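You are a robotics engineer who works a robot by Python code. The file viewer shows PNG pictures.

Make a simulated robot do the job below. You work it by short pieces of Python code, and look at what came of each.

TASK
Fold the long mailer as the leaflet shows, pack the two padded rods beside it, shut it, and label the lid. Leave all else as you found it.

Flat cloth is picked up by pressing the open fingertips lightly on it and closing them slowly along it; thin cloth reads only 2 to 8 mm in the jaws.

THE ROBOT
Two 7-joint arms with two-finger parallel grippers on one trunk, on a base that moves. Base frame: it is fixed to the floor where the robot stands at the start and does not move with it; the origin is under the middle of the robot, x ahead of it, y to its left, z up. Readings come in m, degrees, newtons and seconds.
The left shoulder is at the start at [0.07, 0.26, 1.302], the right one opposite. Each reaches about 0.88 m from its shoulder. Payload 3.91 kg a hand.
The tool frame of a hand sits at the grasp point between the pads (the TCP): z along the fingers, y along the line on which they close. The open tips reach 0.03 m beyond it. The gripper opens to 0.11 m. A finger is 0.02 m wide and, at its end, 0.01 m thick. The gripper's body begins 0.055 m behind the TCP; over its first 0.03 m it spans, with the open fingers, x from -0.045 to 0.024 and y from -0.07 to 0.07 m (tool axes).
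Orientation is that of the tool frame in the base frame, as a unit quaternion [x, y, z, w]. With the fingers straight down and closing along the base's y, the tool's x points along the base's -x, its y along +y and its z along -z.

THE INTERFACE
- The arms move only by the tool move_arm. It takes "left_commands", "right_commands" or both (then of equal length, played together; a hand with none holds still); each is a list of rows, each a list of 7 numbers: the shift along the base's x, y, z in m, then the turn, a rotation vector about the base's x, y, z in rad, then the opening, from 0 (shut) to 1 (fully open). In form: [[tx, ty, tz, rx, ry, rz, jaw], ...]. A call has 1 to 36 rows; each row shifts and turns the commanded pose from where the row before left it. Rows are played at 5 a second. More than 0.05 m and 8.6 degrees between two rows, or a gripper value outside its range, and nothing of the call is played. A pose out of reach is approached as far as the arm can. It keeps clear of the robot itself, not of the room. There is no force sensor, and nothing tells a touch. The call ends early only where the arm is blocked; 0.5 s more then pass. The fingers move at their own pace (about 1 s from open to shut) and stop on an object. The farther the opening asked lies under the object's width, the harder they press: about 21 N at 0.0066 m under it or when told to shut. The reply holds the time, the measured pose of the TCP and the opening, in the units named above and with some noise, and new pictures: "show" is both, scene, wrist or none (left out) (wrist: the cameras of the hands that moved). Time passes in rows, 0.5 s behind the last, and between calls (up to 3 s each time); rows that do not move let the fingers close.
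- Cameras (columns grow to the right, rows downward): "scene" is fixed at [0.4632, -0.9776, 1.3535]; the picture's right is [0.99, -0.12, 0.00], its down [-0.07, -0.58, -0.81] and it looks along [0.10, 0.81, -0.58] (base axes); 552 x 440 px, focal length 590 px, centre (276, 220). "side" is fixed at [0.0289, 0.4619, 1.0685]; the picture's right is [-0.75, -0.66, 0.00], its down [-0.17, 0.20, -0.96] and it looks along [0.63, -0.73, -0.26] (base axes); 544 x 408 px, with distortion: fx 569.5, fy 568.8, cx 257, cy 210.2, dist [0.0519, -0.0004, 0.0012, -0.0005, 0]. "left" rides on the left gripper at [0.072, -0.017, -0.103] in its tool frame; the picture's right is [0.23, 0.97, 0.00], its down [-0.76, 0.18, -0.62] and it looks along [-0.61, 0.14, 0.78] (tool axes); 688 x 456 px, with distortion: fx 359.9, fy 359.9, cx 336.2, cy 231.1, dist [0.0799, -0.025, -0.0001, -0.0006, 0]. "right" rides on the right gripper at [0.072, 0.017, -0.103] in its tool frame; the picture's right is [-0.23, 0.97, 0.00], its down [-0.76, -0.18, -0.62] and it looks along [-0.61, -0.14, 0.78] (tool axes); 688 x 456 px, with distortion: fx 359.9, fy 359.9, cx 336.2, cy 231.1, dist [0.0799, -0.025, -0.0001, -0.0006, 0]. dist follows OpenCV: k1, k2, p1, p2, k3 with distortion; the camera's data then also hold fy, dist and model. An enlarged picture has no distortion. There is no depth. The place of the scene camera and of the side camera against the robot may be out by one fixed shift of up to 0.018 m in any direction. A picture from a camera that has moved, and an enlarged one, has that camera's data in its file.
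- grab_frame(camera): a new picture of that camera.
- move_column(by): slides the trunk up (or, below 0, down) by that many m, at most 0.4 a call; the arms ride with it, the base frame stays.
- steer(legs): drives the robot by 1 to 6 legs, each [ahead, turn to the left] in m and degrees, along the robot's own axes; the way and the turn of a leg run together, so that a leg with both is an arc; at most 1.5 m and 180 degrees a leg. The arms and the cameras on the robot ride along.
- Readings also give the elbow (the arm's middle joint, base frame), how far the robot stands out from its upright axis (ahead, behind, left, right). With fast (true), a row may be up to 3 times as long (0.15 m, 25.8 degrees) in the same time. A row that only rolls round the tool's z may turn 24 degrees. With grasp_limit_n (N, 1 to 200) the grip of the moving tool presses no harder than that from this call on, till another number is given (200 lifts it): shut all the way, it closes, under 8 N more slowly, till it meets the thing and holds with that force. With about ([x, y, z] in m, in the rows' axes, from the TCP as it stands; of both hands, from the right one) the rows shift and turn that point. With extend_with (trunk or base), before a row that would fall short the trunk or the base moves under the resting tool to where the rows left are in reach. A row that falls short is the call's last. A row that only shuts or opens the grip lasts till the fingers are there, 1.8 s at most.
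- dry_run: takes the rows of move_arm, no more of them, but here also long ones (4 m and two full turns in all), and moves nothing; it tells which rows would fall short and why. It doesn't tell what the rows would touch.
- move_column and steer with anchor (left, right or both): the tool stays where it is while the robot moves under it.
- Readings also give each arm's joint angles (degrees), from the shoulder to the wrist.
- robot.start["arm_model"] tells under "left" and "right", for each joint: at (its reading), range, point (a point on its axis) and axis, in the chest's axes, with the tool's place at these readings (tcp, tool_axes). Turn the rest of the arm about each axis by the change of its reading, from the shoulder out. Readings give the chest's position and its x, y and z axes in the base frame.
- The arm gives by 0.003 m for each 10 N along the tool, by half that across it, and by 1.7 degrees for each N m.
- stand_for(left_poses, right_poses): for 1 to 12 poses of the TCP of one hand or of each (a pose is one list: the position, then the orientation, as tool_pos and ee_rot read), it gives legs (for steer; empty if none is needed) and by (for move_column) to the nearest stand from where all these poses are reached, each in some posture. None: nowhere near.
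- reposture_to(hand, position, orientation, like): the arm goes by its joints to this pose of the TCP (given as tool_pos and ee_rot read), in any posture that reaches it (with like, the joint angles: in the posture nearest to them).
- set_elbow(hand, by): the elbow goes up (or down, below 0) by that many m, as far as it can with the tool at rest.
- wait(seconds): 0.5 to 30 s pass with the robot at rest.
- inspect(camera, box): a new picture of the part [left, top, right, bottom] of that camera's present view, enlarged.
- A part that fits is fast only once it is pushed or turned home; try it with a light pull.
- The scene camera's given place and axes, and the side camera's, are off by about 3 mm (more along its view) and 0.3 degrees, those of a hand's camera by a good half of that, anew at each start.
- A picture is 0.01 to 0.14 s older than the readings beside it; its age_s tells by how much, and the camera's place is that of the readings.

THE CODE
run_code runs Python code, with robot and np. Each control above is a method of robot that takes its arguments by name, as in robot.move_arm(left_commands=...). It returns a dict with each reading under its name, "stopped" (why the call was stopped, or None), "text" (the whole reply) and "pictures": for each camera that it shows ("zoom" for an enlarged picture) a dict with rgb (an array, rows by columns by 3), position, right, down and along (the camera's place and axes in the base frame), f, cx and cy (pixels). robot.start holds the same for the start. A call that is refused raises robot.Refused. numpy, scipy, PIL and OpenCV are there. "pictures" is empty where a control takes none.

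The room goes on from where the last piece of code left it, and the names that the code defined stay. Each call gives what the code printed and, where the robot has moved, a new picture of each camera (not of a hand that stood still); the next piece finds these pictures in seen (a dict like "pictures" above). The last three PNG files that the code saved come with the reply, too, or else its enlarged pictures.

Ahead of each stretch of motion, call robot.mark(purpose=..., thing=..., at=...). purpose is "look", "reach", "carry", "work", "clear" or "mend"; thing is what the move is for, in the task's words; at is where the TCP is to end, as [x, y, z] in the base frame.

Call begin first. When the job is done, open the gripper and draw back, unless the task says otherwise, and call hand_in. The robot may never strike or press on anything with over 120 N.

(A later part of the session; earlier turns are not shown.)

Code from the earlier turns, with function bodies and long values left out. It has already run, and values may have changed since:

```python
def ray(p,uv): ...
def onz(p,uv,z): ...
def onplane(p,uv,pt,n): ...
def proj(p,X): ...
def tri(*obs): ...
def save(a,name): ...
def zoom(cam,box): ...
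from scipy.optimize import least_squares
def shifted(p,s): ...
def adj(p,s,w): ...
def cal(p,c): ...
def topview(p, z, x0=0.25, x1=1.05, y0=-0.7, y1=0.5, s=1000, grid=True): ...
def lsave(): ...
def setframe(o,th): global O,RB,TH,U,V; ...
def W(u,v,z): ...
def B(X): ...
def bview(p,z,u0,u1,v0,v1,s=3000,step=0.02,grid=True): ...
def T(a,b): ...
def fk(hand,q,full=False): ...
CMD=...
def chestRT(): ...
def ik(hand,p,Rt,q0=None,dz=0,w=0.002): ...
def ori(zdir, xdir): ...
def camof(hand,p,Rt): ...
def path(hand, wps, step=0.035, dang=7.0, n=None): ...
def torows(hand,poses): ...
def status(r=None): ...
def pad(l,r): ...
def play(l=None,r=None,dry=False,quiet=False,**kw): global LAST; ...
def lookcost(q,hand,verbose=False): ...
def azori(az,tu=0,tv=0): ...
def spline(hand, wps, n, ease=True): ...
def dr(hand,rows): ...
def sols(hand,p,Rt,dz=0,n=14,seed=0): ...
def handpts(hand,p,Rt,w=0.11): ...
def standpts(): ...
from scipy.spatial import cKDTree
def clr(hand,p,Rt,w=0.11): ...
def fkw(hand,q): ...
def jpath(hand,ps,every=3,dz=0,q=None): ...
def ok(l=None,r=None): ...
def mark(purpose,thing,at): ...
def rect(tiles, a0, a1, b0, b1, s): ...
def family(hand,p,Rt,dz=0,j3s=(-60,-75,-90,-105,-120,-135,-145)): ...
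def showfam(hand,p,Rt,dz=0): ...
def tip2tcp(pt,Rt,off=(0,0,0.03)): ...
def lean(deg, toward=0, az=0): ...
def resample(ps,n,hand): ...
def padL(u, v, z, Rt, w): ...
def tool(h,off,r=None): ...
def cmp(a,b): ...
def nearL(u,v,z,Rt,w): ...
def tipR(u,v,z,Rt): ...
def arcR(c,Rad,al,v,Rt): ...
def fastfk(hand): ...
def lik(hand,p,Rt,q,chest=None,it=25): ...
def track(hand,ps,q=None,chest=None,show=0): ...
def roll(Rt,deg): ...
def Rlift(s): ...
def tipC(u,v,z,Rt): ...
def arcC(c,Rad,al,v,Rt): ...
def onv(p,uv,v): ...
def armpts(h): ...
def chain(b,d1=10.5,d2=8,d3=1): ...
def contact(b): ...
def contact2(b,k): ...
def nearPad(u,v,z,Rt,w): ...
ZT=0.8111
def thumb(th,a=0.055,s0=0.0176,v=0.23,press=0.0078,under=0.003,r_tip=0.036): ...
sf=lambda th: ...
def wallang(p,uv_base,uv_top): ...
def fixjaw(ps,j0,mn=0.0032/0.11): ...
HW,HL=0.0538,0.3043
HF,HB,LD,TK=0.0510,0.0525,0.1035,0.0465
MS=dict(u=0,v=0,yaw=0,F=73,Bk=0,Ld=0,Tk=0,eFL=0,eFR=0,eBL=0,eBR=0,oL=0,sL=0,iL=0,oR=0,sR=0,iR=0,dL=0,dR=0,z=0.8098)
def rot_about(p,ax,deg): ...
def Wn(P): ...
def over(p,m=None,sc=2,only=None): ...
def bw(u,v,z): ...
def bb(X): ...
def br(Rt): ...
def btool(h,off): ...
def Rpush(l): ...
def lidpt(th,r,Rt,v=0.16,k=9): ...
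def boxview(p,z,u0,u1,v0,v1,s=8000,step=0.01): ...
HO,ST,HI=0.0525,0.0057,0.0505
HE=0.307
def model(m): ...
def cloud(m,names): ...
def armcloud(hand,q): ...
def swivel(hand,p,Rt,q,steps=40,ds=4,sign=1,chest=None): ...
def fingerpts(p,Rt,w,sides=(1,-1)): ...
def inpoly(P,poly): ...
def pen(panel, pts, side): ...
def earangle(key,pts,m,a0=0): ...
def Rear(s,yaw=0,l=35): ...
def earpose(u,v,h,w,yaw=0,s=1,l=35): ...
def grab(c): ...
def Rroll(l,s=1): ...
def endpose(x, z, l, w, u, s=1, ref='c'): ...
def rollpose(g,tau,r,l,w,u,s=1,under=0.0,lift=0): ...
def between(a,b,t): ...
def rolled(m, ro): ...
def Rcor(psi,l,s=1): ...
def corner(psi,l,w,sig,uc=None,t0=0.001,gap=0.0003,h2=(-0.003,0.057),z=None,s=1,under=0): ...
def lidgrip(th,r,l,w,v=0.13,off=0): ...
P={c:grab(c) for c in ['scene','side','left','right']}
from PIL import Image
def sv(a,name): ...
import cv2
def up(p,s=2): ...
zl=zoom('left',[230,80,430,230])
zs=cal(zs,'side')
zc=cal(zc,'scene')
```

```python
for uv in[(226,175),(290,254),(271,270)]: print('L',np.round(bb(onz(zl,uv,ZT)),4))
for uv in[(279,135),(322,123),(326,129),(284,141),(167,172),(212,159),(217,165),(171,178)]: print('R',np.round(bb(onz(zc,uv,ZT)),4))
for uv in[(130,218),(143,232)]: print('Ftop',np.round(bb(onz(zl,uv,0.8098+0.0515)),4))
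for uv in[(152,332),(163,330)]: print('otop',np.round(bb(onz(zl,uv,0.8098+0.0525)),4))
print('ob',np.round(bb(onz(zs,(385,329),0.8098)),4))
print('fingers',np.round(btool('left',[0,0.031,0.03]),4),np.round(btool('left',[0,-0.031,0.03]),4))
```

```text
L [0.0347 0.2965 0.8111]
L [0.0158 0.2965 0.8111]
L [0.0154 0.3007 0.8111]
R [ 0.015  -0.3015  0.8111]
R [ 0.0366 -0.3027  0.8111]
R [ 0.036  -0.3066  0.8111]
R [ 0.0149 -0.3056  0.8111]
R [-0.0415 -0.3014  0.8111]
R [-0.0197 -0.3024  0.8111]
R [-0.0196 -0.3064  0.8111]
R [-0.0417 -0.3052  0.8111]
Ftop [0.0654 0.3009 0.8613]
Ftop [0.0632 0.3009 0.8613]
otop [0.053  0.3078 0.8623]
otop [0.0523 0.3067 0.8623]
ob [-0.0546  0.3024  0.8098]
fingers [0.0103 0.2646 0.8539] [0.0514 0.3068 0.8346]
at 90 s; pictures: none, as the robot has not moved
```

```python
MS.update(u=-0.0004,v=-0.0028,yaw=4.2,F=77)
Lw=[corner(45,18,0.062,23,t0=0.005,gap=0.002),corner(45,14,0.062,23,t0=0.0055,gap=0.001),corner(45,8,0.058,25,t0=0.005),corner(45,2,0.058,26,t0=0.004)]
for a in Lw: print(a[1],np.round(bb(a[0][0]),4))
print('now',np.round(bb(CMD['left'][0]),4))
l=path('left',[Lw[0][0]+(2,),Lw[1][0]+(2,),Lw[2][0]+(2,),Lw[3][0]+(2,)]);l=fixjaw(l,CMD['left'][2])
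r=path('right',[lidgrip(66,0.135,16,0.035,off=0.002)+(2,),lidgrip(74,0.134,11,0.022)+(2,),lidgrip(83,0.133,5,0.012)+(2,),lidgrip(90,0.132,0,0.007)+(2,),lidgrip(90,0.132,0,0.0)+(1,)])
print([round(x[2]*0.11,4) for x in l])
print(ok(l,r));print(track('left',l,show=4)[:3],track('right',r,show=4)[:3])
m2=dict(MS,F=90,Bk=90);cl=cloud(m2,['Ld','Tk','dL','Bk'])
print(cl.query(handpts('left',l[-1][0],l[-1][1],0.058))[0].min())
print(cKDTree(handpts('right',r[-1][0],r[-1][1],0)).query(handpts('left',l[-1][0],l[-1][1],0.058))[0].min())
```

```text
{'I': array([ 0.0173, -0.0425]), 'E1': array([ 0.0102, -0.0354]), 'E2': array([ 0.0243, -0.0496]), 'zi': np.float64(0.0446), 'zo': np.float64(0.0255)} [0.0447 0.2919 0.8734]
{'I': array([ 0.0161, -0.0444]), 'E1': array([ 0.009 , -0.0373]), 'E2': array([ 0.0231, -0.0515]), 'zi': np.float64(0.0438), 'zo': np.float64(0.0288)} [0.0425 0.289  0.8752]
{'I': array([ 0.0171, -0.0426]), 'E1': array([ 0.0101, -0.0356]), 'E2': array([ 0.0242, -0.0497]), 'zi': np.float64(0.0432), 'zo': np.float64(0.0352)} [0.0404 0.2876 0.8787]
{'I': array([ 0.0161, -0.0423]), 'E1': array([ 0.009 , -0.0352]), 'E2': array([ 0.0231, -0.0494]), 'zi': np.float64(0.0427), 'zo': np.float64(0.0407)} [0.0373 0.2859 0.8815]
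now [0.0377 0.2958 0.8728]
[0.062, 0.062, 0.062, 0.062, 0.062, 0.058, 0.058, 0.058]
9 rows: every row is in reach
True
1 [  87.   17. -126.   82.  -41.   16.  -50.] 0.0 elb [-0.02  0.53  1.27] stand 0.151
5 [  89.   14. -127.   84.  -45.   11.  -46.] 0.0 elb [-0.02  0.5   1.28] stand 0.139
8 [  91.    9. -129.   86.  -50.    4.  -40.] 0.0 elb [-0.02  0.47  1.29] stand 0.132
1 [  95.    6. -119.  124.  -65.  -28.   98.] 0.0 elb [-0.15 -0.08  1.33] stand 0.253
5 [  97.    7. -116.  111.  -63.  -10.   85.] 0.0 elb [-0.15 -0.09  1.34] stand 0.203
9 [  97.    5. -116.   98.  -64.    4.   75.] 0.0 elb [-0.14 -0.07  1.34] stand 0.161
(np.float64(5.737007222902939e-05), np.float64(18.33241014563518), np.float64(2.4647329640071884)) (np.float64(5.510895458727192e-06), np.float64(19.88111973781602), np.float64(5.446051338934197))
0.011581547153712124
0.05337837977355833
at 90 s; pictures: scene, side
```

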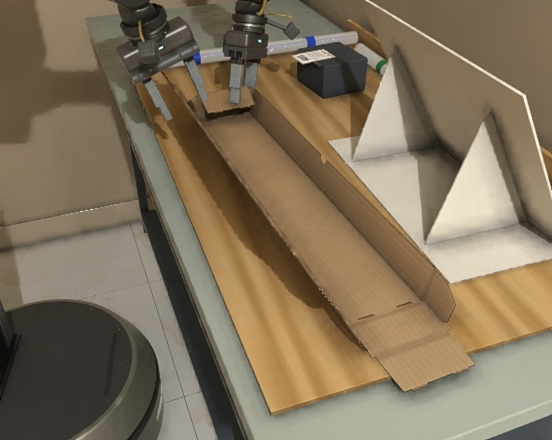

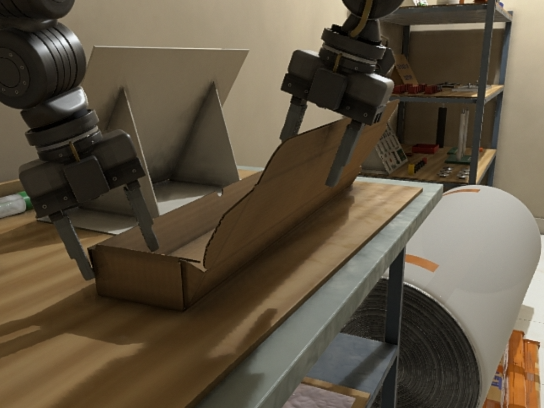

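```python
mark('work','long mailer: hold both long walls upright for the left inner wall',l[-1][0])
o=play(l,r)
MS.update(F=89,Bk=90)
zl=zoom('left',[200,60,460,260]);zs=cal(zoom('side',[60,190,260,340]),'side')
save(np.hstack([zl['rgb'],over(zl,MS,1)]),'a.png');save(np.hstack([zs['rgb'],over(zs,MS,1)]),'b.png')
```

```text
left box [0.0185 0.2865 0.8812] err(mm,box) [ 2.7  1.4 -0.3] rot [-0.4 -0.2  0.5] w 0.0601 q [90.8, 10.1, -128.2, 86.5, -50.1, 4.0, -40.3] elb [-0.0206  0.4805  1.2913]
right box [-0.0673  0.1202  0.9728] err(mm,box) [-3.7 -2.7  1. ] rot [0.  0.6 0.7] w 0.0023 q [96.7, 5.2, -115.1, 97.8, -65.0, 4.0, 74.2] elb [-0.1462 -0.0794  1.3378]
t 92.4 stopped None chest [-0.0008, 0.0002, 1.3052]
at 92 s; pictures: scene, right, left, side, a.png, b.png
```

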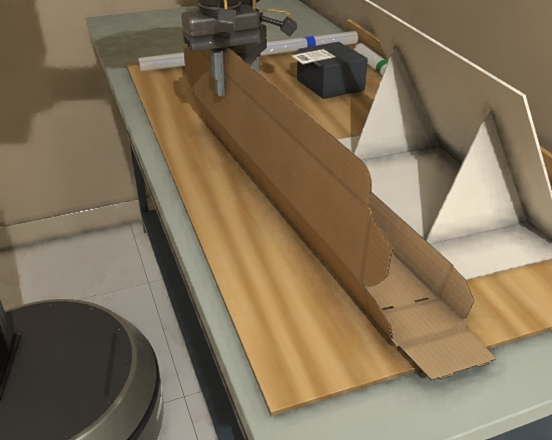

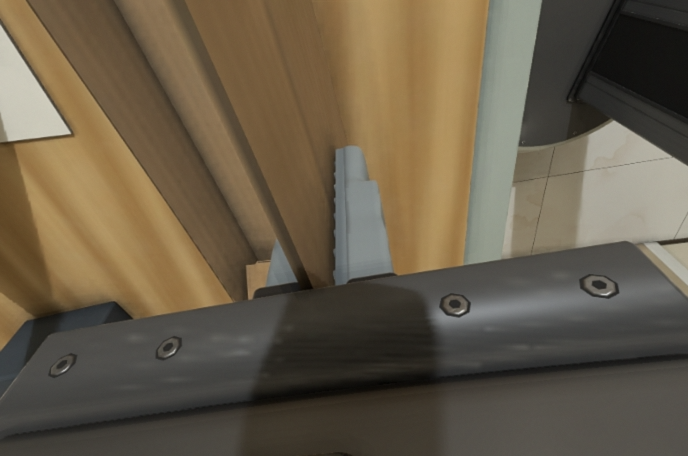

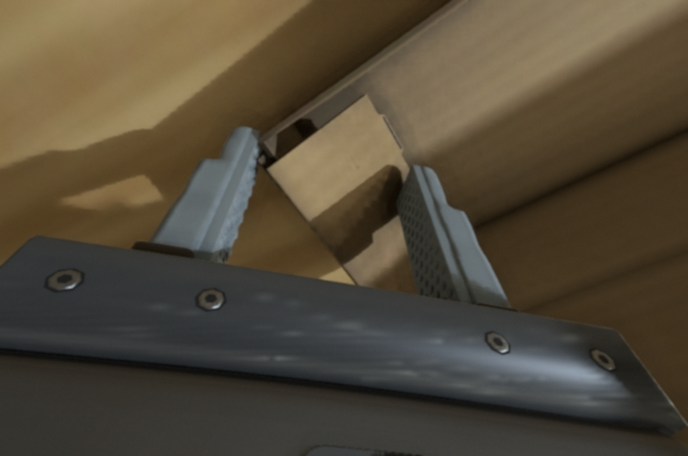

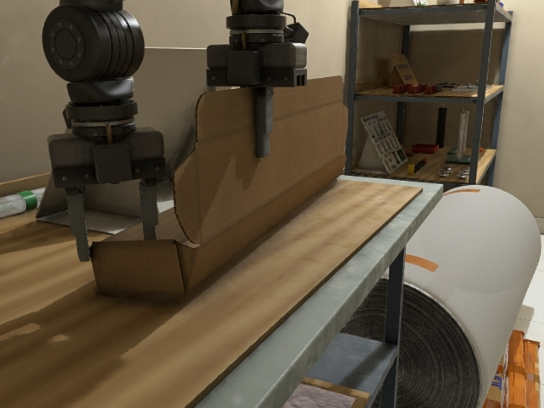

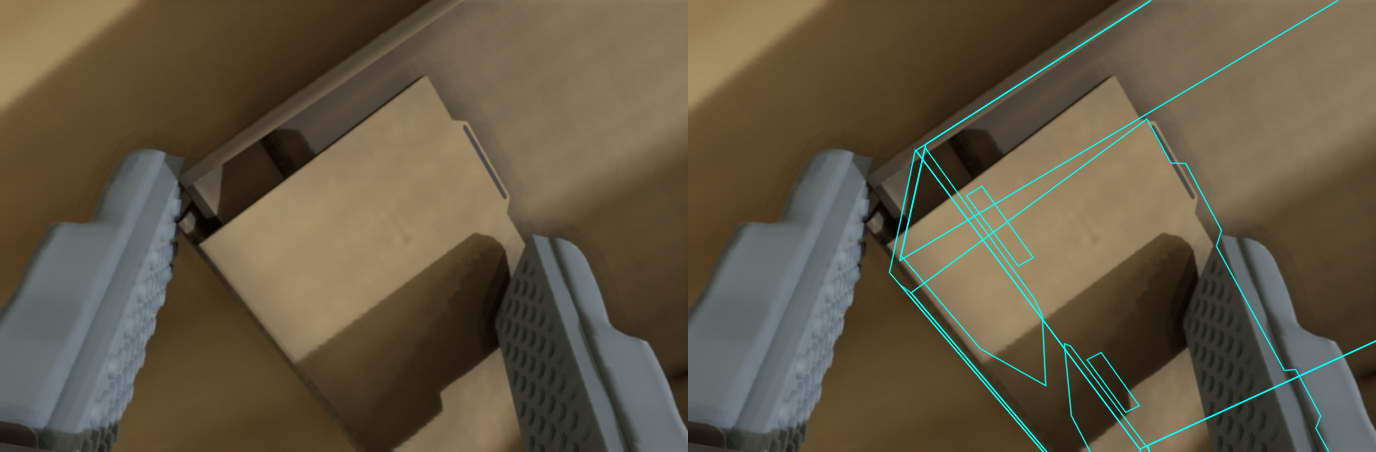

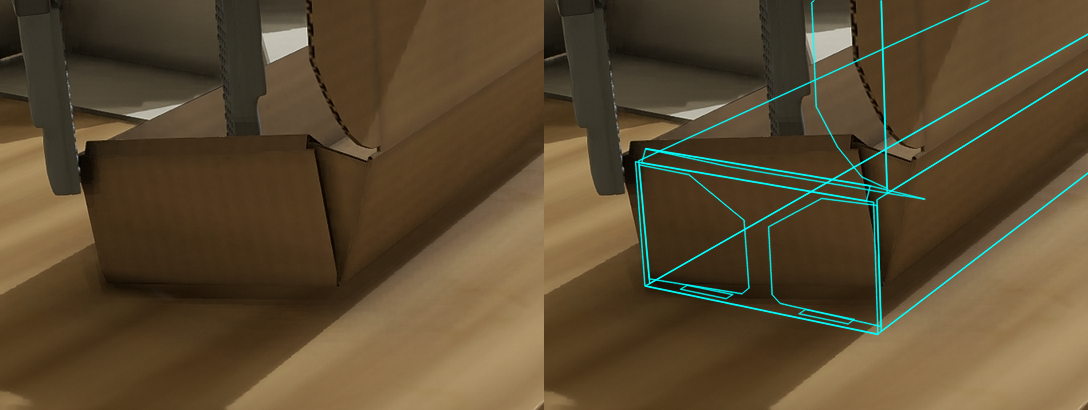

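```python
z1=cal(zoom('side',[140,215,225,305]),'side');z2=zoom('left',[240,100,330,190]);z3=zoom('right',[210,220,330,320]);z4=cal(zoom('scene',[340,230,520,390]),'scene')
save(cv2.resize(z1['rgb'],None,fx=2,fy=2,interpolation=cv2.INTER_CUBIC),'a.png');save(np.hstack([z2['rgb'],z3['rgb']]) if z2['rgb'].shape[0]==z3['rgb'].shape[0] else z2['rgb'],'b.png');save(np.hstack([z4['rgb'],over(z4,MS,1)]),'c.png')
```

```text
at 92 s; pictures: a.png, b.png, c.png
```

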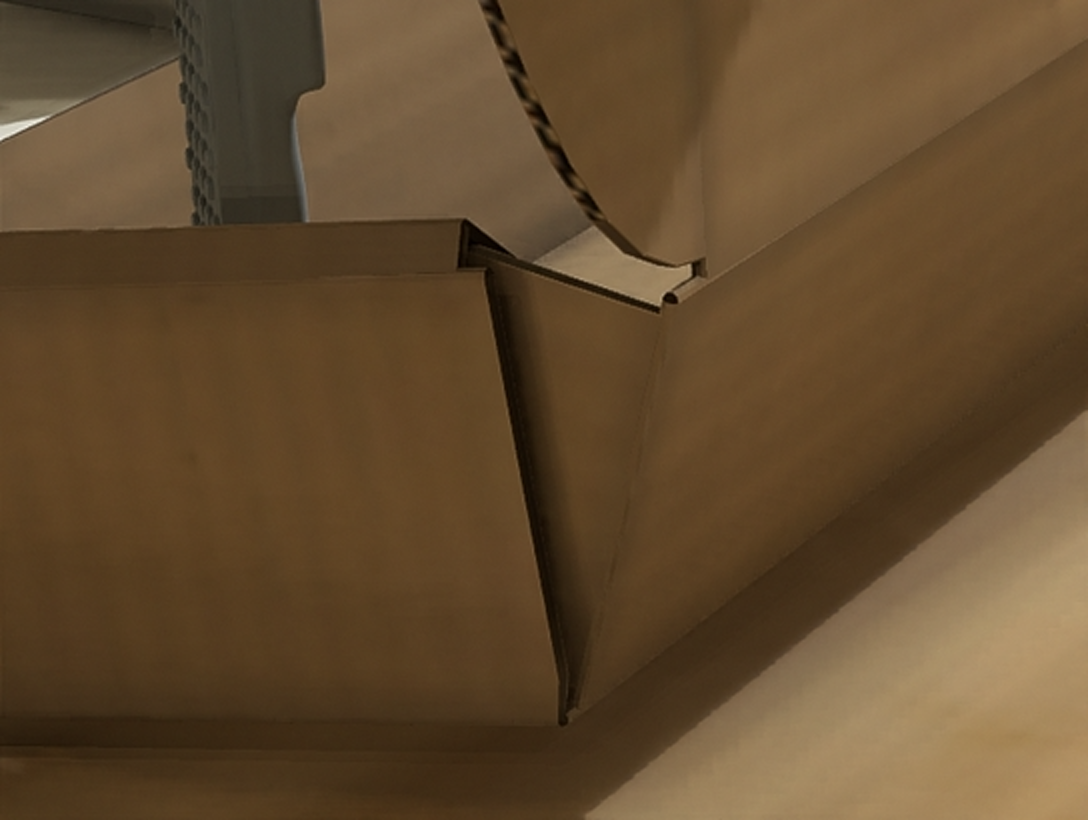

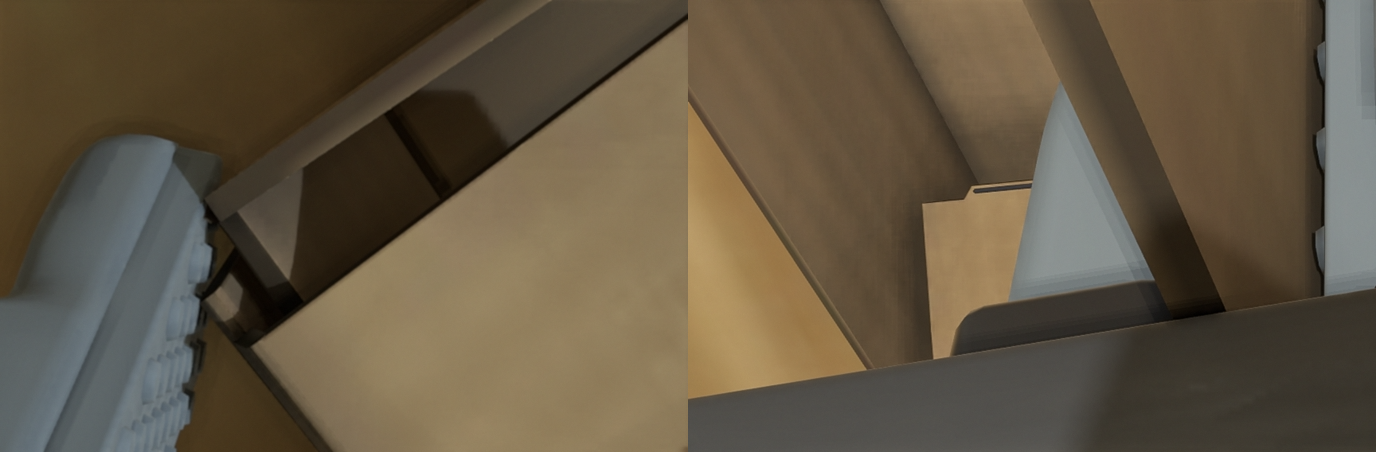

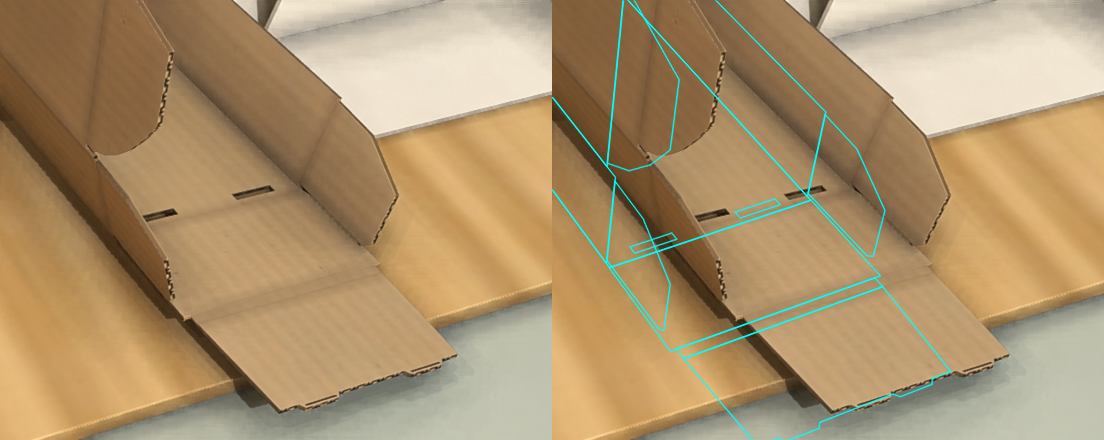

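```python
def cornz(psi,l,w,zo,**k): return corner(psi,l,w,0,z=zo+w*np.sin(np.radians(l)),**k)[0]
l=path('left',[cornz(45,a,0.058,0.0407,t0=0.004)+(1,) for a in(9,16,23,30)])
r=path('right',[lidgrip(90,0.132,0,0.007)+(1,)])
print(ok(l,r));print(track('left',l,show=4)[:3])
mark('mend','long mailer: free the back ear caught at the left strip',l[-1][0])
o=play(l,r)
zl=zoom('left',[200,60,460,260]);zs=cal(zoom('side',[60,190,260,340]),'side')
save(np.hstack([zl['rgb'],over(zl,MS,1)]),'a.png');save(np.hstack([zs['rgb'],over(zs,MS,1)]),'b.png')
```

```text
4 rows: every row is in reach
True
1 [  90.   14. -127.   85.  -47.    9.  -45.] 0.0 elb [-0.02  0.5   1.29] stand 0.137
4 [  86.   22. -124.   77.  -38.   29.  -56.] 0.0 elb [-0.02  0.56  1.26] stand 0.16
(np.float64(1.2772143299557129e-05), np.float64(22.359224046405984), np.float64(7.357725535632937))
left box [0.0276 0.2983 0.8923] err(mm,box) [ 0.1 -0.3  1.3] rot [-0.1 -0.  -0.1] w 0.0585 q [85.7, 22.1, -123.0, 77.6, -38.8, 28.8, -55.8] elb [-0.0199  0.5596  1.2622]
right box [-0.0635  0.1224  0.9722] err(mm,box) [ 0.1 -0.5  0.4] rot [ 0.3 -0.  -0.2] w 0.007 q [96.6, 5.3, -115.0, 97.9, -64.8, 3.4, 75.0] elb [-0.1434 -0.0762  1.3337]
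t 94.2 stopped None chest [-0.0003, 0.0009, 1.3051]
at 94 s; pictures: scene, right, left, side, a.png, b.png
```

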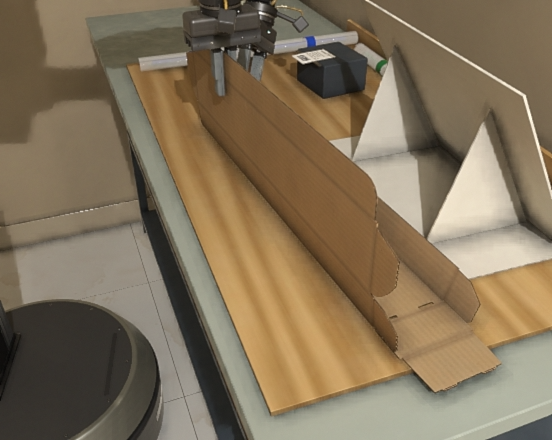

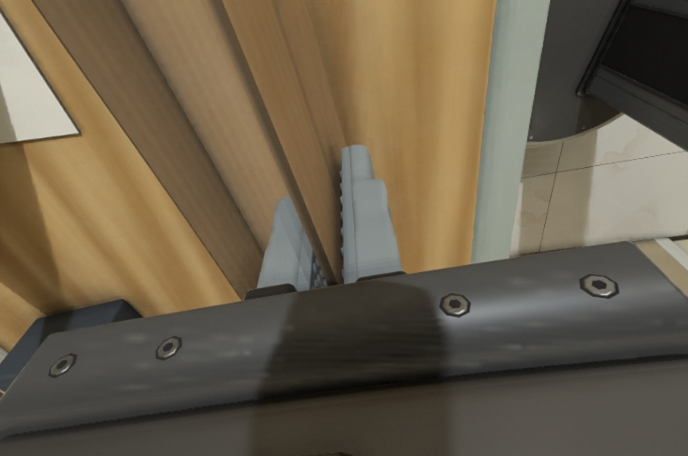

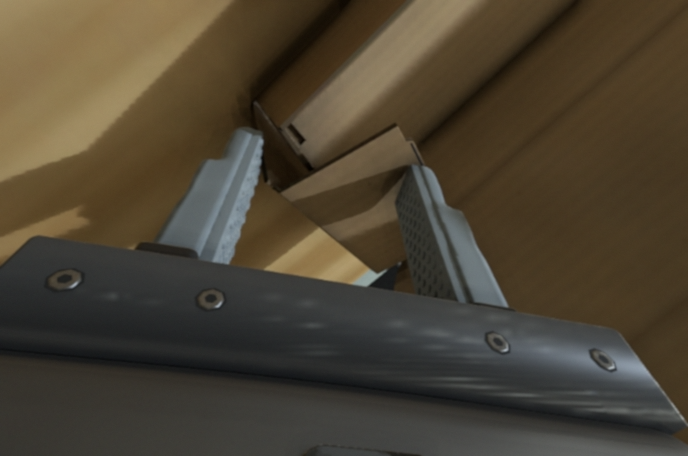

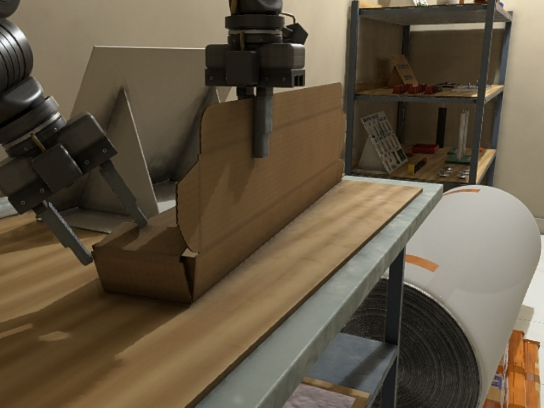

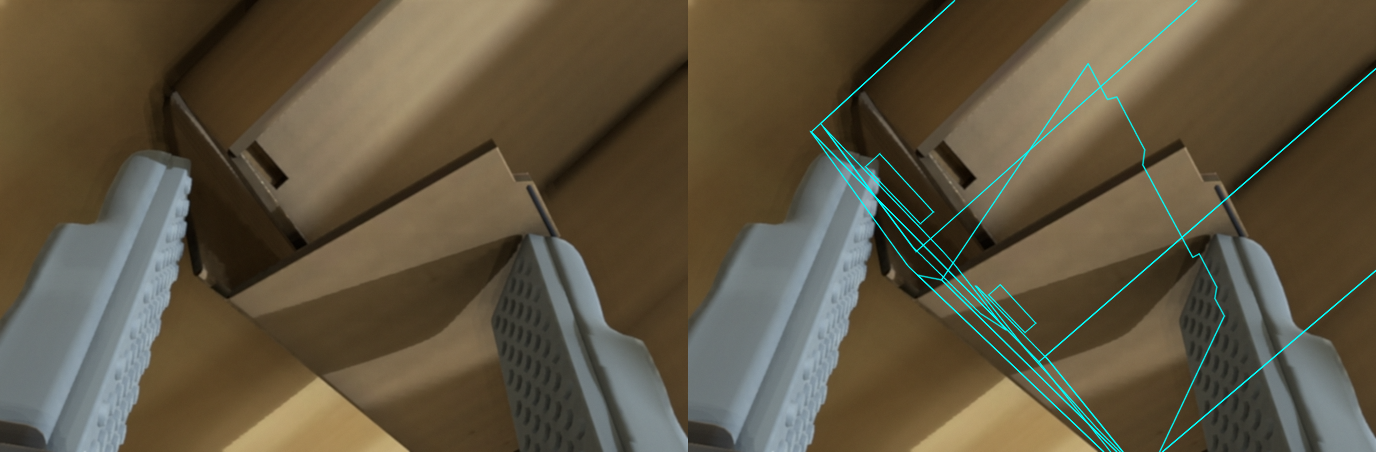

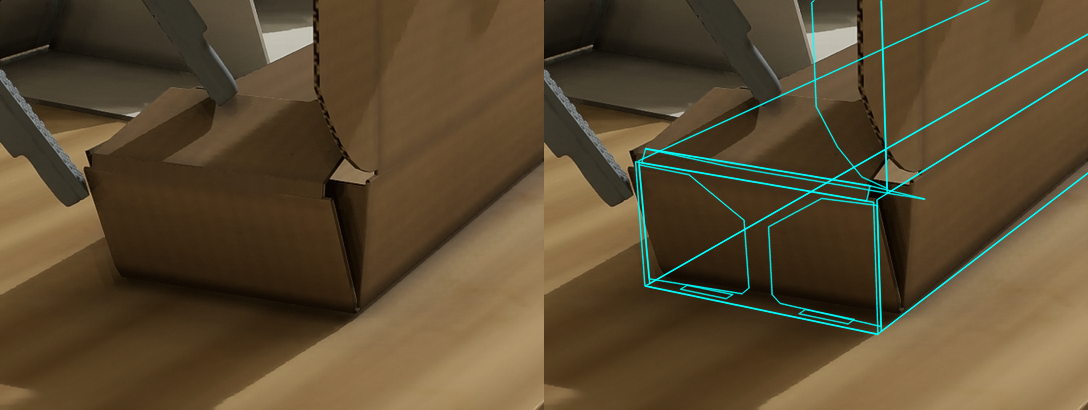

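```python
zc=cal(zoom('scene',[350,240,530,400]),'scene');zl=zoom('left',[240,85,360,205]);zs=cal(zoom('side',[80,215,220,320]),'side')
save(zc['rgb'],'a.png');save(zl['rgb'],'b.png');save(cv2.resize(zs['rgb'],None,fx=2,fy=2,interpolation=cv2.INTER_CUBIC),'c.png')
```

```text
at 94 s; pictures: a.png, b.png, c.png
```

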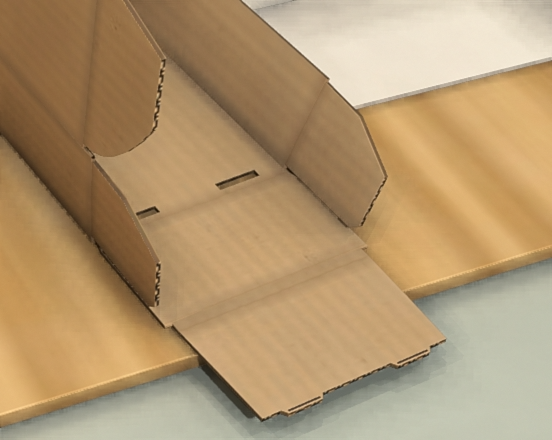

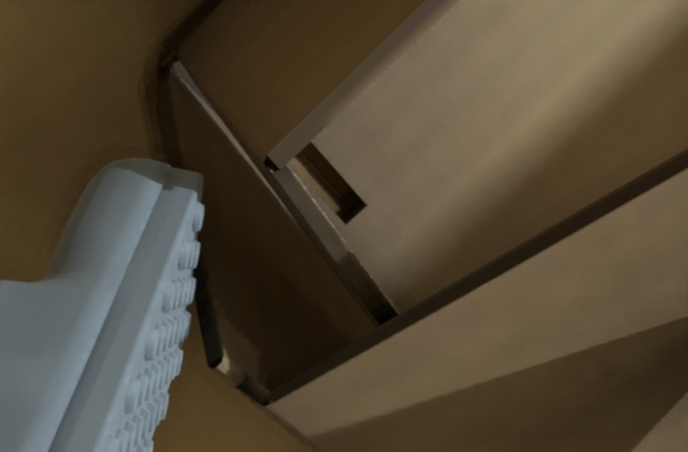

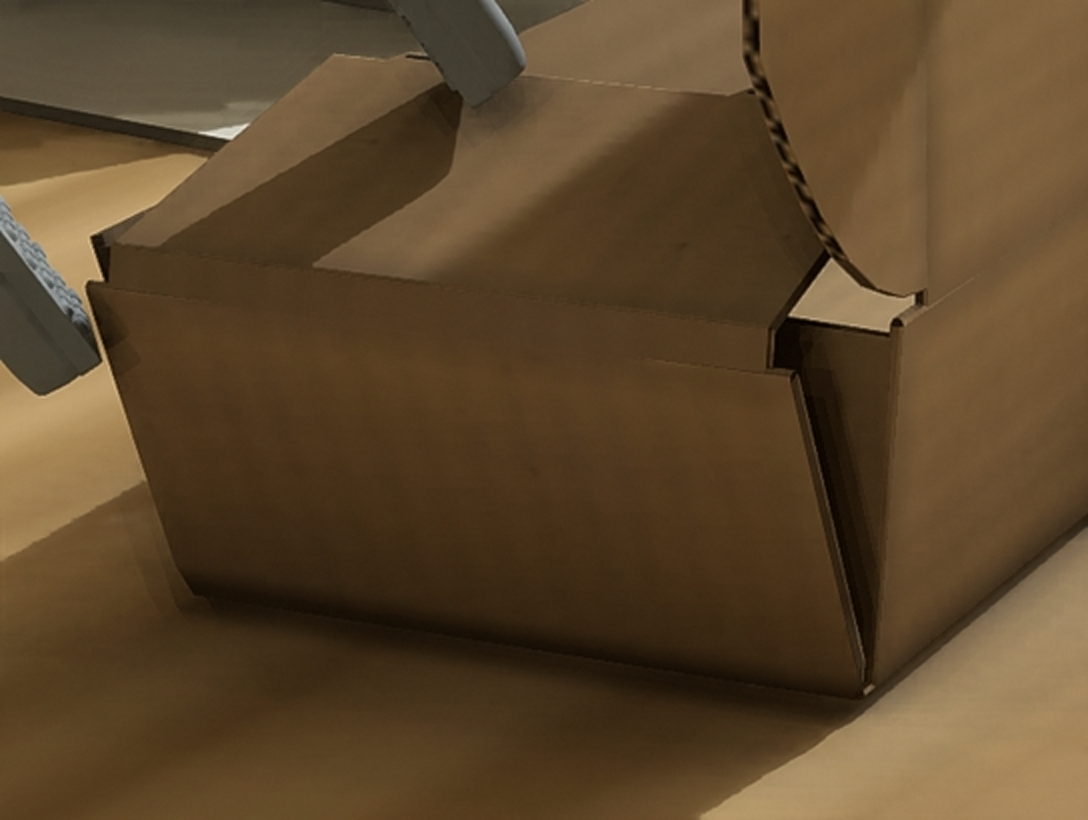

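```python
def fitm(obs,keys,m0=None,prior={}):
    m=dict(m0 or MS);sc=np.array([0.001 if k in'uvz' else 1 for k in keys])
    def f(x):
        mm=dict(m,**{k:m[k]+x[i]*sc[i] for i,k in enumerate(keys)});M=model(mm);r=[]
        for o_ in obs:
            p,uv,n,i=o_[:4];X=Wn(M[n][i])[0]+[0,0,o_[4] if len(o_)>4 else 0]
            a,d=ray(p,uv);e=(X-a)-d*((X-a)@d);r+=list(e*1000)
        return np.r_[r,[x[i]*prior.get(k,0.001) for i,k in enumerate(keys)]]
    s=least_squares(f,np.zeros(len(keys)))
    out={k:round(float(m[k]+s.x[i]*sc[i]),4) for i,k in enumerate(keys)}
    print(out,'res',np.round(np.linalg.norm(s.fun[:3*len(obs)].reshape(-1,3),axis=1),1));return out
t=0.0013
obs=[(zc,(216,182),'slotR1',0,t),(zc,(255,170),'slotR1',1,t),(zc,(259,176),'slotR1',2,t),(zc,(220,189),'slotR1',3,t),(zc,(444,340),'iR',2,t),(zc,(262,416),'iR',11,t),
(zl,(367,205),'slotL1',0,t),(zl,(347,224),'slotL1',3,t),(zl,(272,162),'F',2),(zl,(215,362),'oL',2),(zl,(175,66),'oL',1),
(zs,(432,346),'oL',0),(zs,(98,297),'oL',1),(zs,(45,142),'oL',2),(zs,(398,187),'oL',3),(zs,(448,161),'Bk',3),(zs,(48,119),'F',2),(zs,(166,28),'iL',2),(zs,(385,163),'iL',0)]
r_=fitm(obs,['u','v','yaw','roll','F','Bk','oL','sL','iL'],dict(MS,roll=0))
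m=dict(MS,**r_)
save(over(grab('left'),m),'a.png');save(over(grab('side'),m),'b.png')
```

```text
{'u': 0.0128, 'v': -0.0154, 'yaw': 6.6105, 'roll': 1.3897, 'F': 76.184, 'Bk': 83.6568, 'oL': 74.4746, 'sL': 22.7411, 'iL': 65.067} res [1.4 0.8 0.6 1.1 0.6 1.1 0.4 0.6 0.6 1.4 2.3 1.4 0.9 1.7 0.9 1.3 1.6 0.1 1.2]
at 94 s; pictures: a.png, b.png
```

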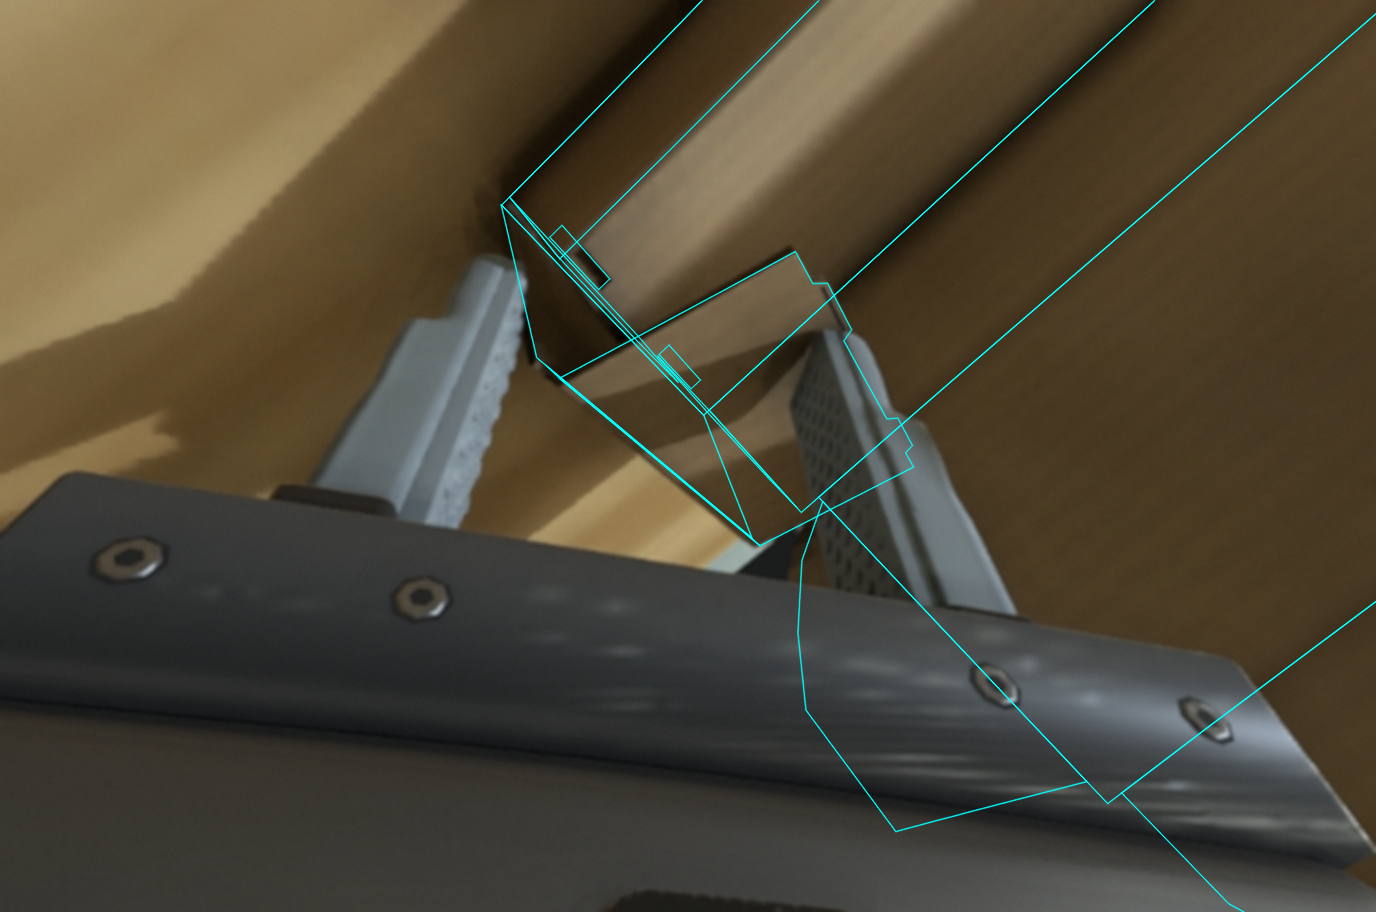

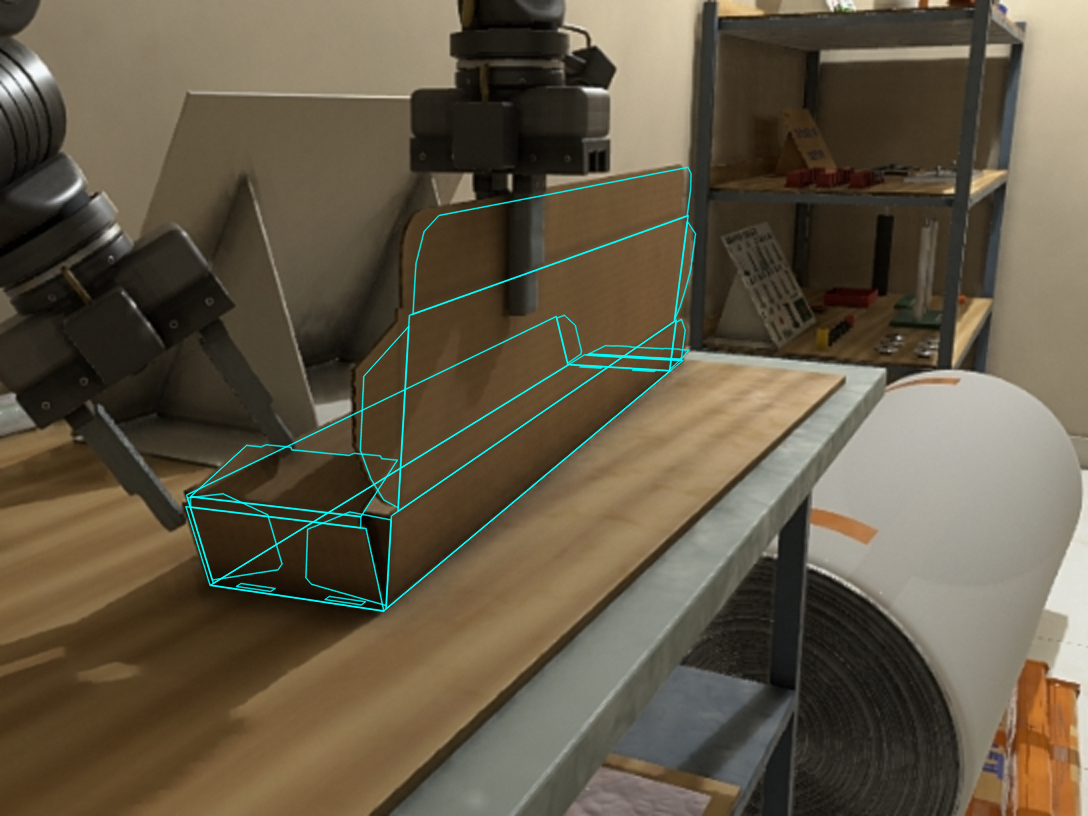

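```python
MS.update(u=0.0128,v=-0.0154,yaw=6.6,F=76,Bk=85,oL=74.5,sL=23,iL=65)
print('pads now',np.round(btool('left',[0,-0.029,0.03])-[0,HE,0.8098],4),np.round(btool('left',[0,0.029,0.03])-[0,HE,0.8098],4),'right tip',np.round(btool('right',[0,0,0.03]),4))
A1=cornz(45,36,0.062,0.03,t0=0.001,gap=0.0065);A2=cornz(45,36,0.062,0.03,t0=0.002,gap=0.001)
MP=dict(MS)
du=-0.006;a=np.radians(MS['yaw']);MS.update(u=MS['u']+du*np.cos(a),v=MS['v']+du*np.sin(a))
A3=cornz(45,30,0.062,0.032,t0=0.002,gap=0.0);A4=cornz(45,17,0.062,0.035,t0=0.002,gap=-0.0005)
rt=btool('right',[0,0,0.03]);print(np.round(rt,4))
l=path('left',[A1+(2,),A2+(2,),A3+(2,),A4+(2,)])
l=[(p,R,0.062/0.11) for p,R,j in l]
r=path('right',[lidgrip(90,rt[2]-0.8098,0,0,v=rt[1])+(1,),lidgrip(90,rt[2]-0.8098,0,0,v=rt[1])+(1,),lidgrip(90,rt[2]-0.8098-0.0015,0,0,v=rt[1])+(1,)])
for p,R,j in l: print(np.round(bb(p+R.apply([0,-0.031,0.03]))-[0,HE,0.8098],4),np.round(bb(p+R.apply([-0.01,0.031,0.03]))-[0,HE,0.8098],4))
print(ok(l,r));print(track('left',l,show=4)[:3])
```

```text
pads now [0.0582 0.0097 0.042 ] [ 0.0211 -0.0242  0.0711] right tip [-0.0599  0.1458  0.9422]
[-0.0539  0.1458  0.9422]
[0.0653 0.0082 0.0348] [ 0.0209 -0.0205  0.0686]
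[0.0653 0.0052 0.03  ] [ 0.0228 -0.0232  0.0664]
[0.0637 0.0029 0.03  ] [ 0.0212 -0.0255  0.0664]
[0.0621 0.0006 0.03  ] [ 0.0196 -0.0278  0.0664]
[0.0588 0.0002 0.0309] [ 0.0149 -0.0294  0.0647]
[ 0.0554 -0.0001  0.032 ] [ 0.0104 -0.031   0.063 ]
[ 0.0553 -0.0002  0.0332] [ 0.008  -0.0333  0.058 ]
[ 0.0551 -0.0005  0.035 ] [ 0.0061 -0.0353  0.0531]
8 rows: every row is in reach
True
1 [  84.   22. -122.   75.  -37.   31.  -56.] 0.0 elb [-0.02  0.56  1.25] stand 0.164
5 [  83.   22. -121.   76.  -37.   30.  -54.] 0.0 elb [-0.02  0.56  1.25] stand 0.161
8 [  87.   17. -124.   84.  -44.   13.  -46.] 0.0 elb [-0.02  0.52  1.27] stand 0.141
(np.float64(8.85602356741626e-06), np.float64(23.453193397087972), np.float64(6.45260403640523))
at 94 s; pictures: scene, side
```

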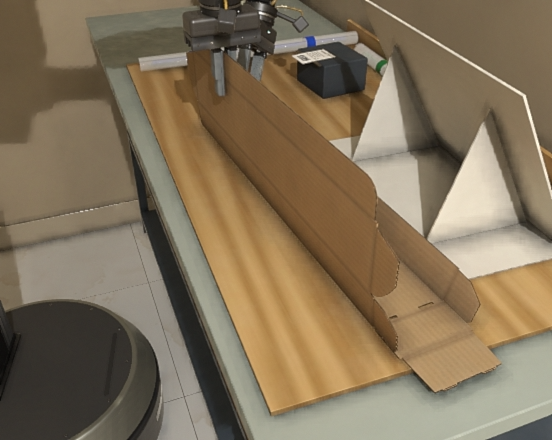

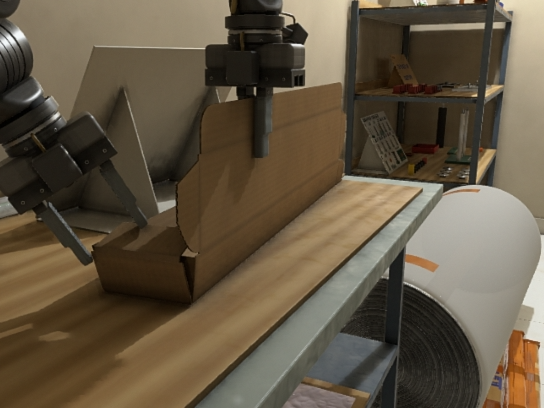

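```python
mark('work','long mailer: push the front wall and left end wall upright',l[-1][0])
o=play(l,r)
MS.update(F=88,Bk=89,oL=90,sL=30,iL=70)
zl=zoom('left',[200,60,460,260]);zs=cal(zoom('side',[60,190,260,340]),'side')
save(np.hstack([zl['rgb'],over(zl,MS,1)]),'a.png');save(np.hstack([zs['rgb'],over(zs,MS,1)]),'b.png')
```

```text
left box [0.0144 0.279  0.8826] err(mm,box) [1.  0.7 0. ] rot [ 0.1 -0.3  0.2] w 0.0634 q [87.3, 17.0, -123.1, 84.1, -44.5, 12.8, -45.9] elb [-0.0219  0.5219  1.2705]
right box [-0.0652  0.1218  0.9712] err(mm,box) [-1.8 -0.8  0.5] rot [ 0.2  0.3 -0. ] w 0.0019 q [96.7, 5.2, -115.2, 97.6, -64.6, 3.9, 72.4] elb [-0.1437 -0.0793  1.337 ]
t 96.2 stopped None chest [-0.0013, -0.0012, 1.3035]
at 96 s; pictures: scene, right, left, side, a.png, b.png
```

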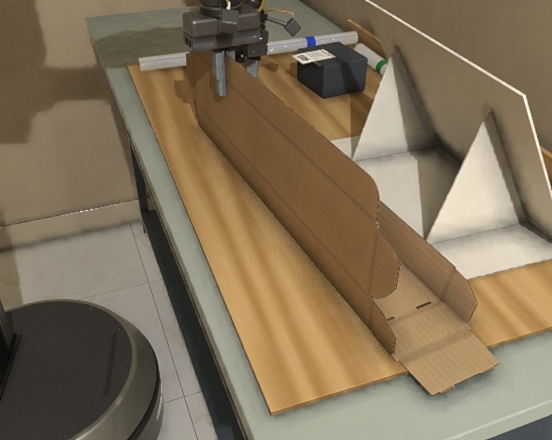

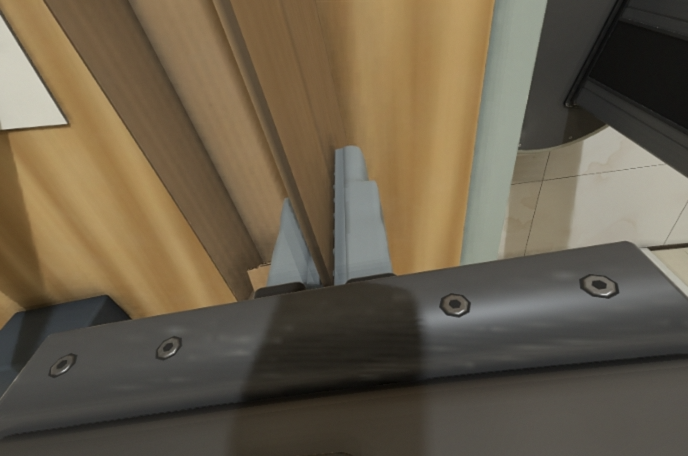

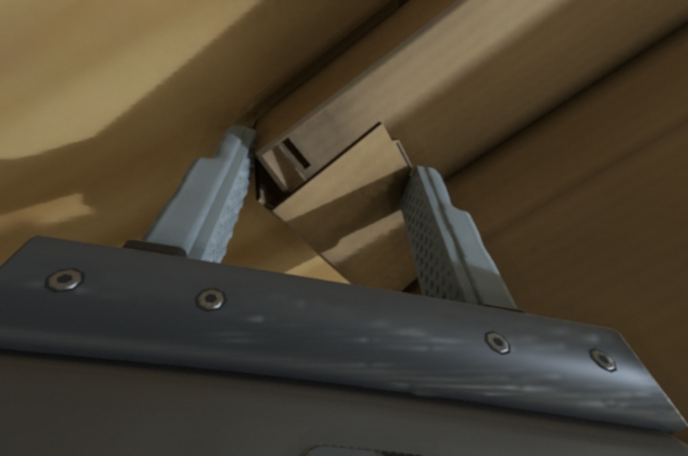

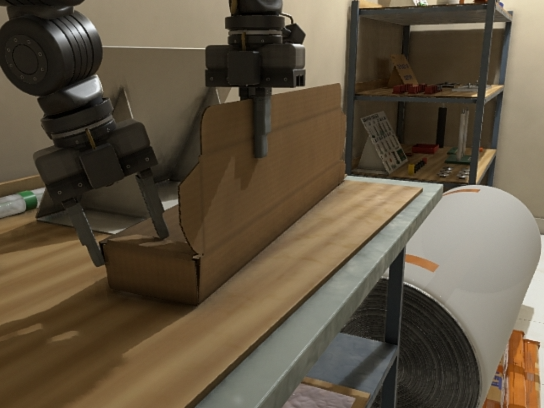

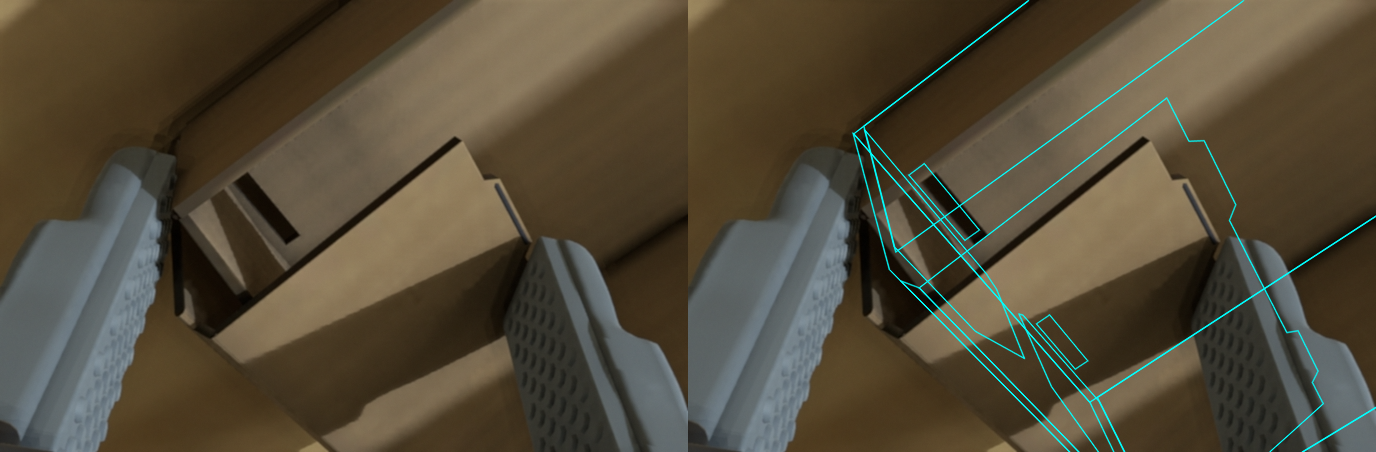

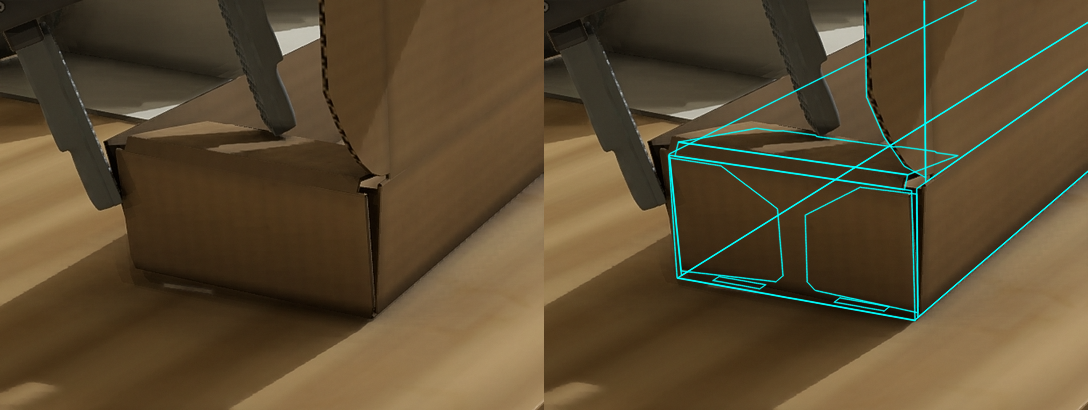

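```python
zc=cal(zoom('scene',[350,240,530,400]),'scene');zl=zoom('left',[225,105,345,225]);zs=cal(zoom('side',[80,215,220,320]),'side')
save(zc['rgb'],'a.png');save(cv2.resize(zl['rgb'],None,fx=2,fy=2,interpolation=cv2.INTER_CUBIC),'b.png');save(cv2.resize(zs['rgb'],None,fx=2,fy=2,interpolation=cv2.INTER_CUBIC),'c.png')
```

```text
at 96 s; pictures: a.png, b.png, c.png
```

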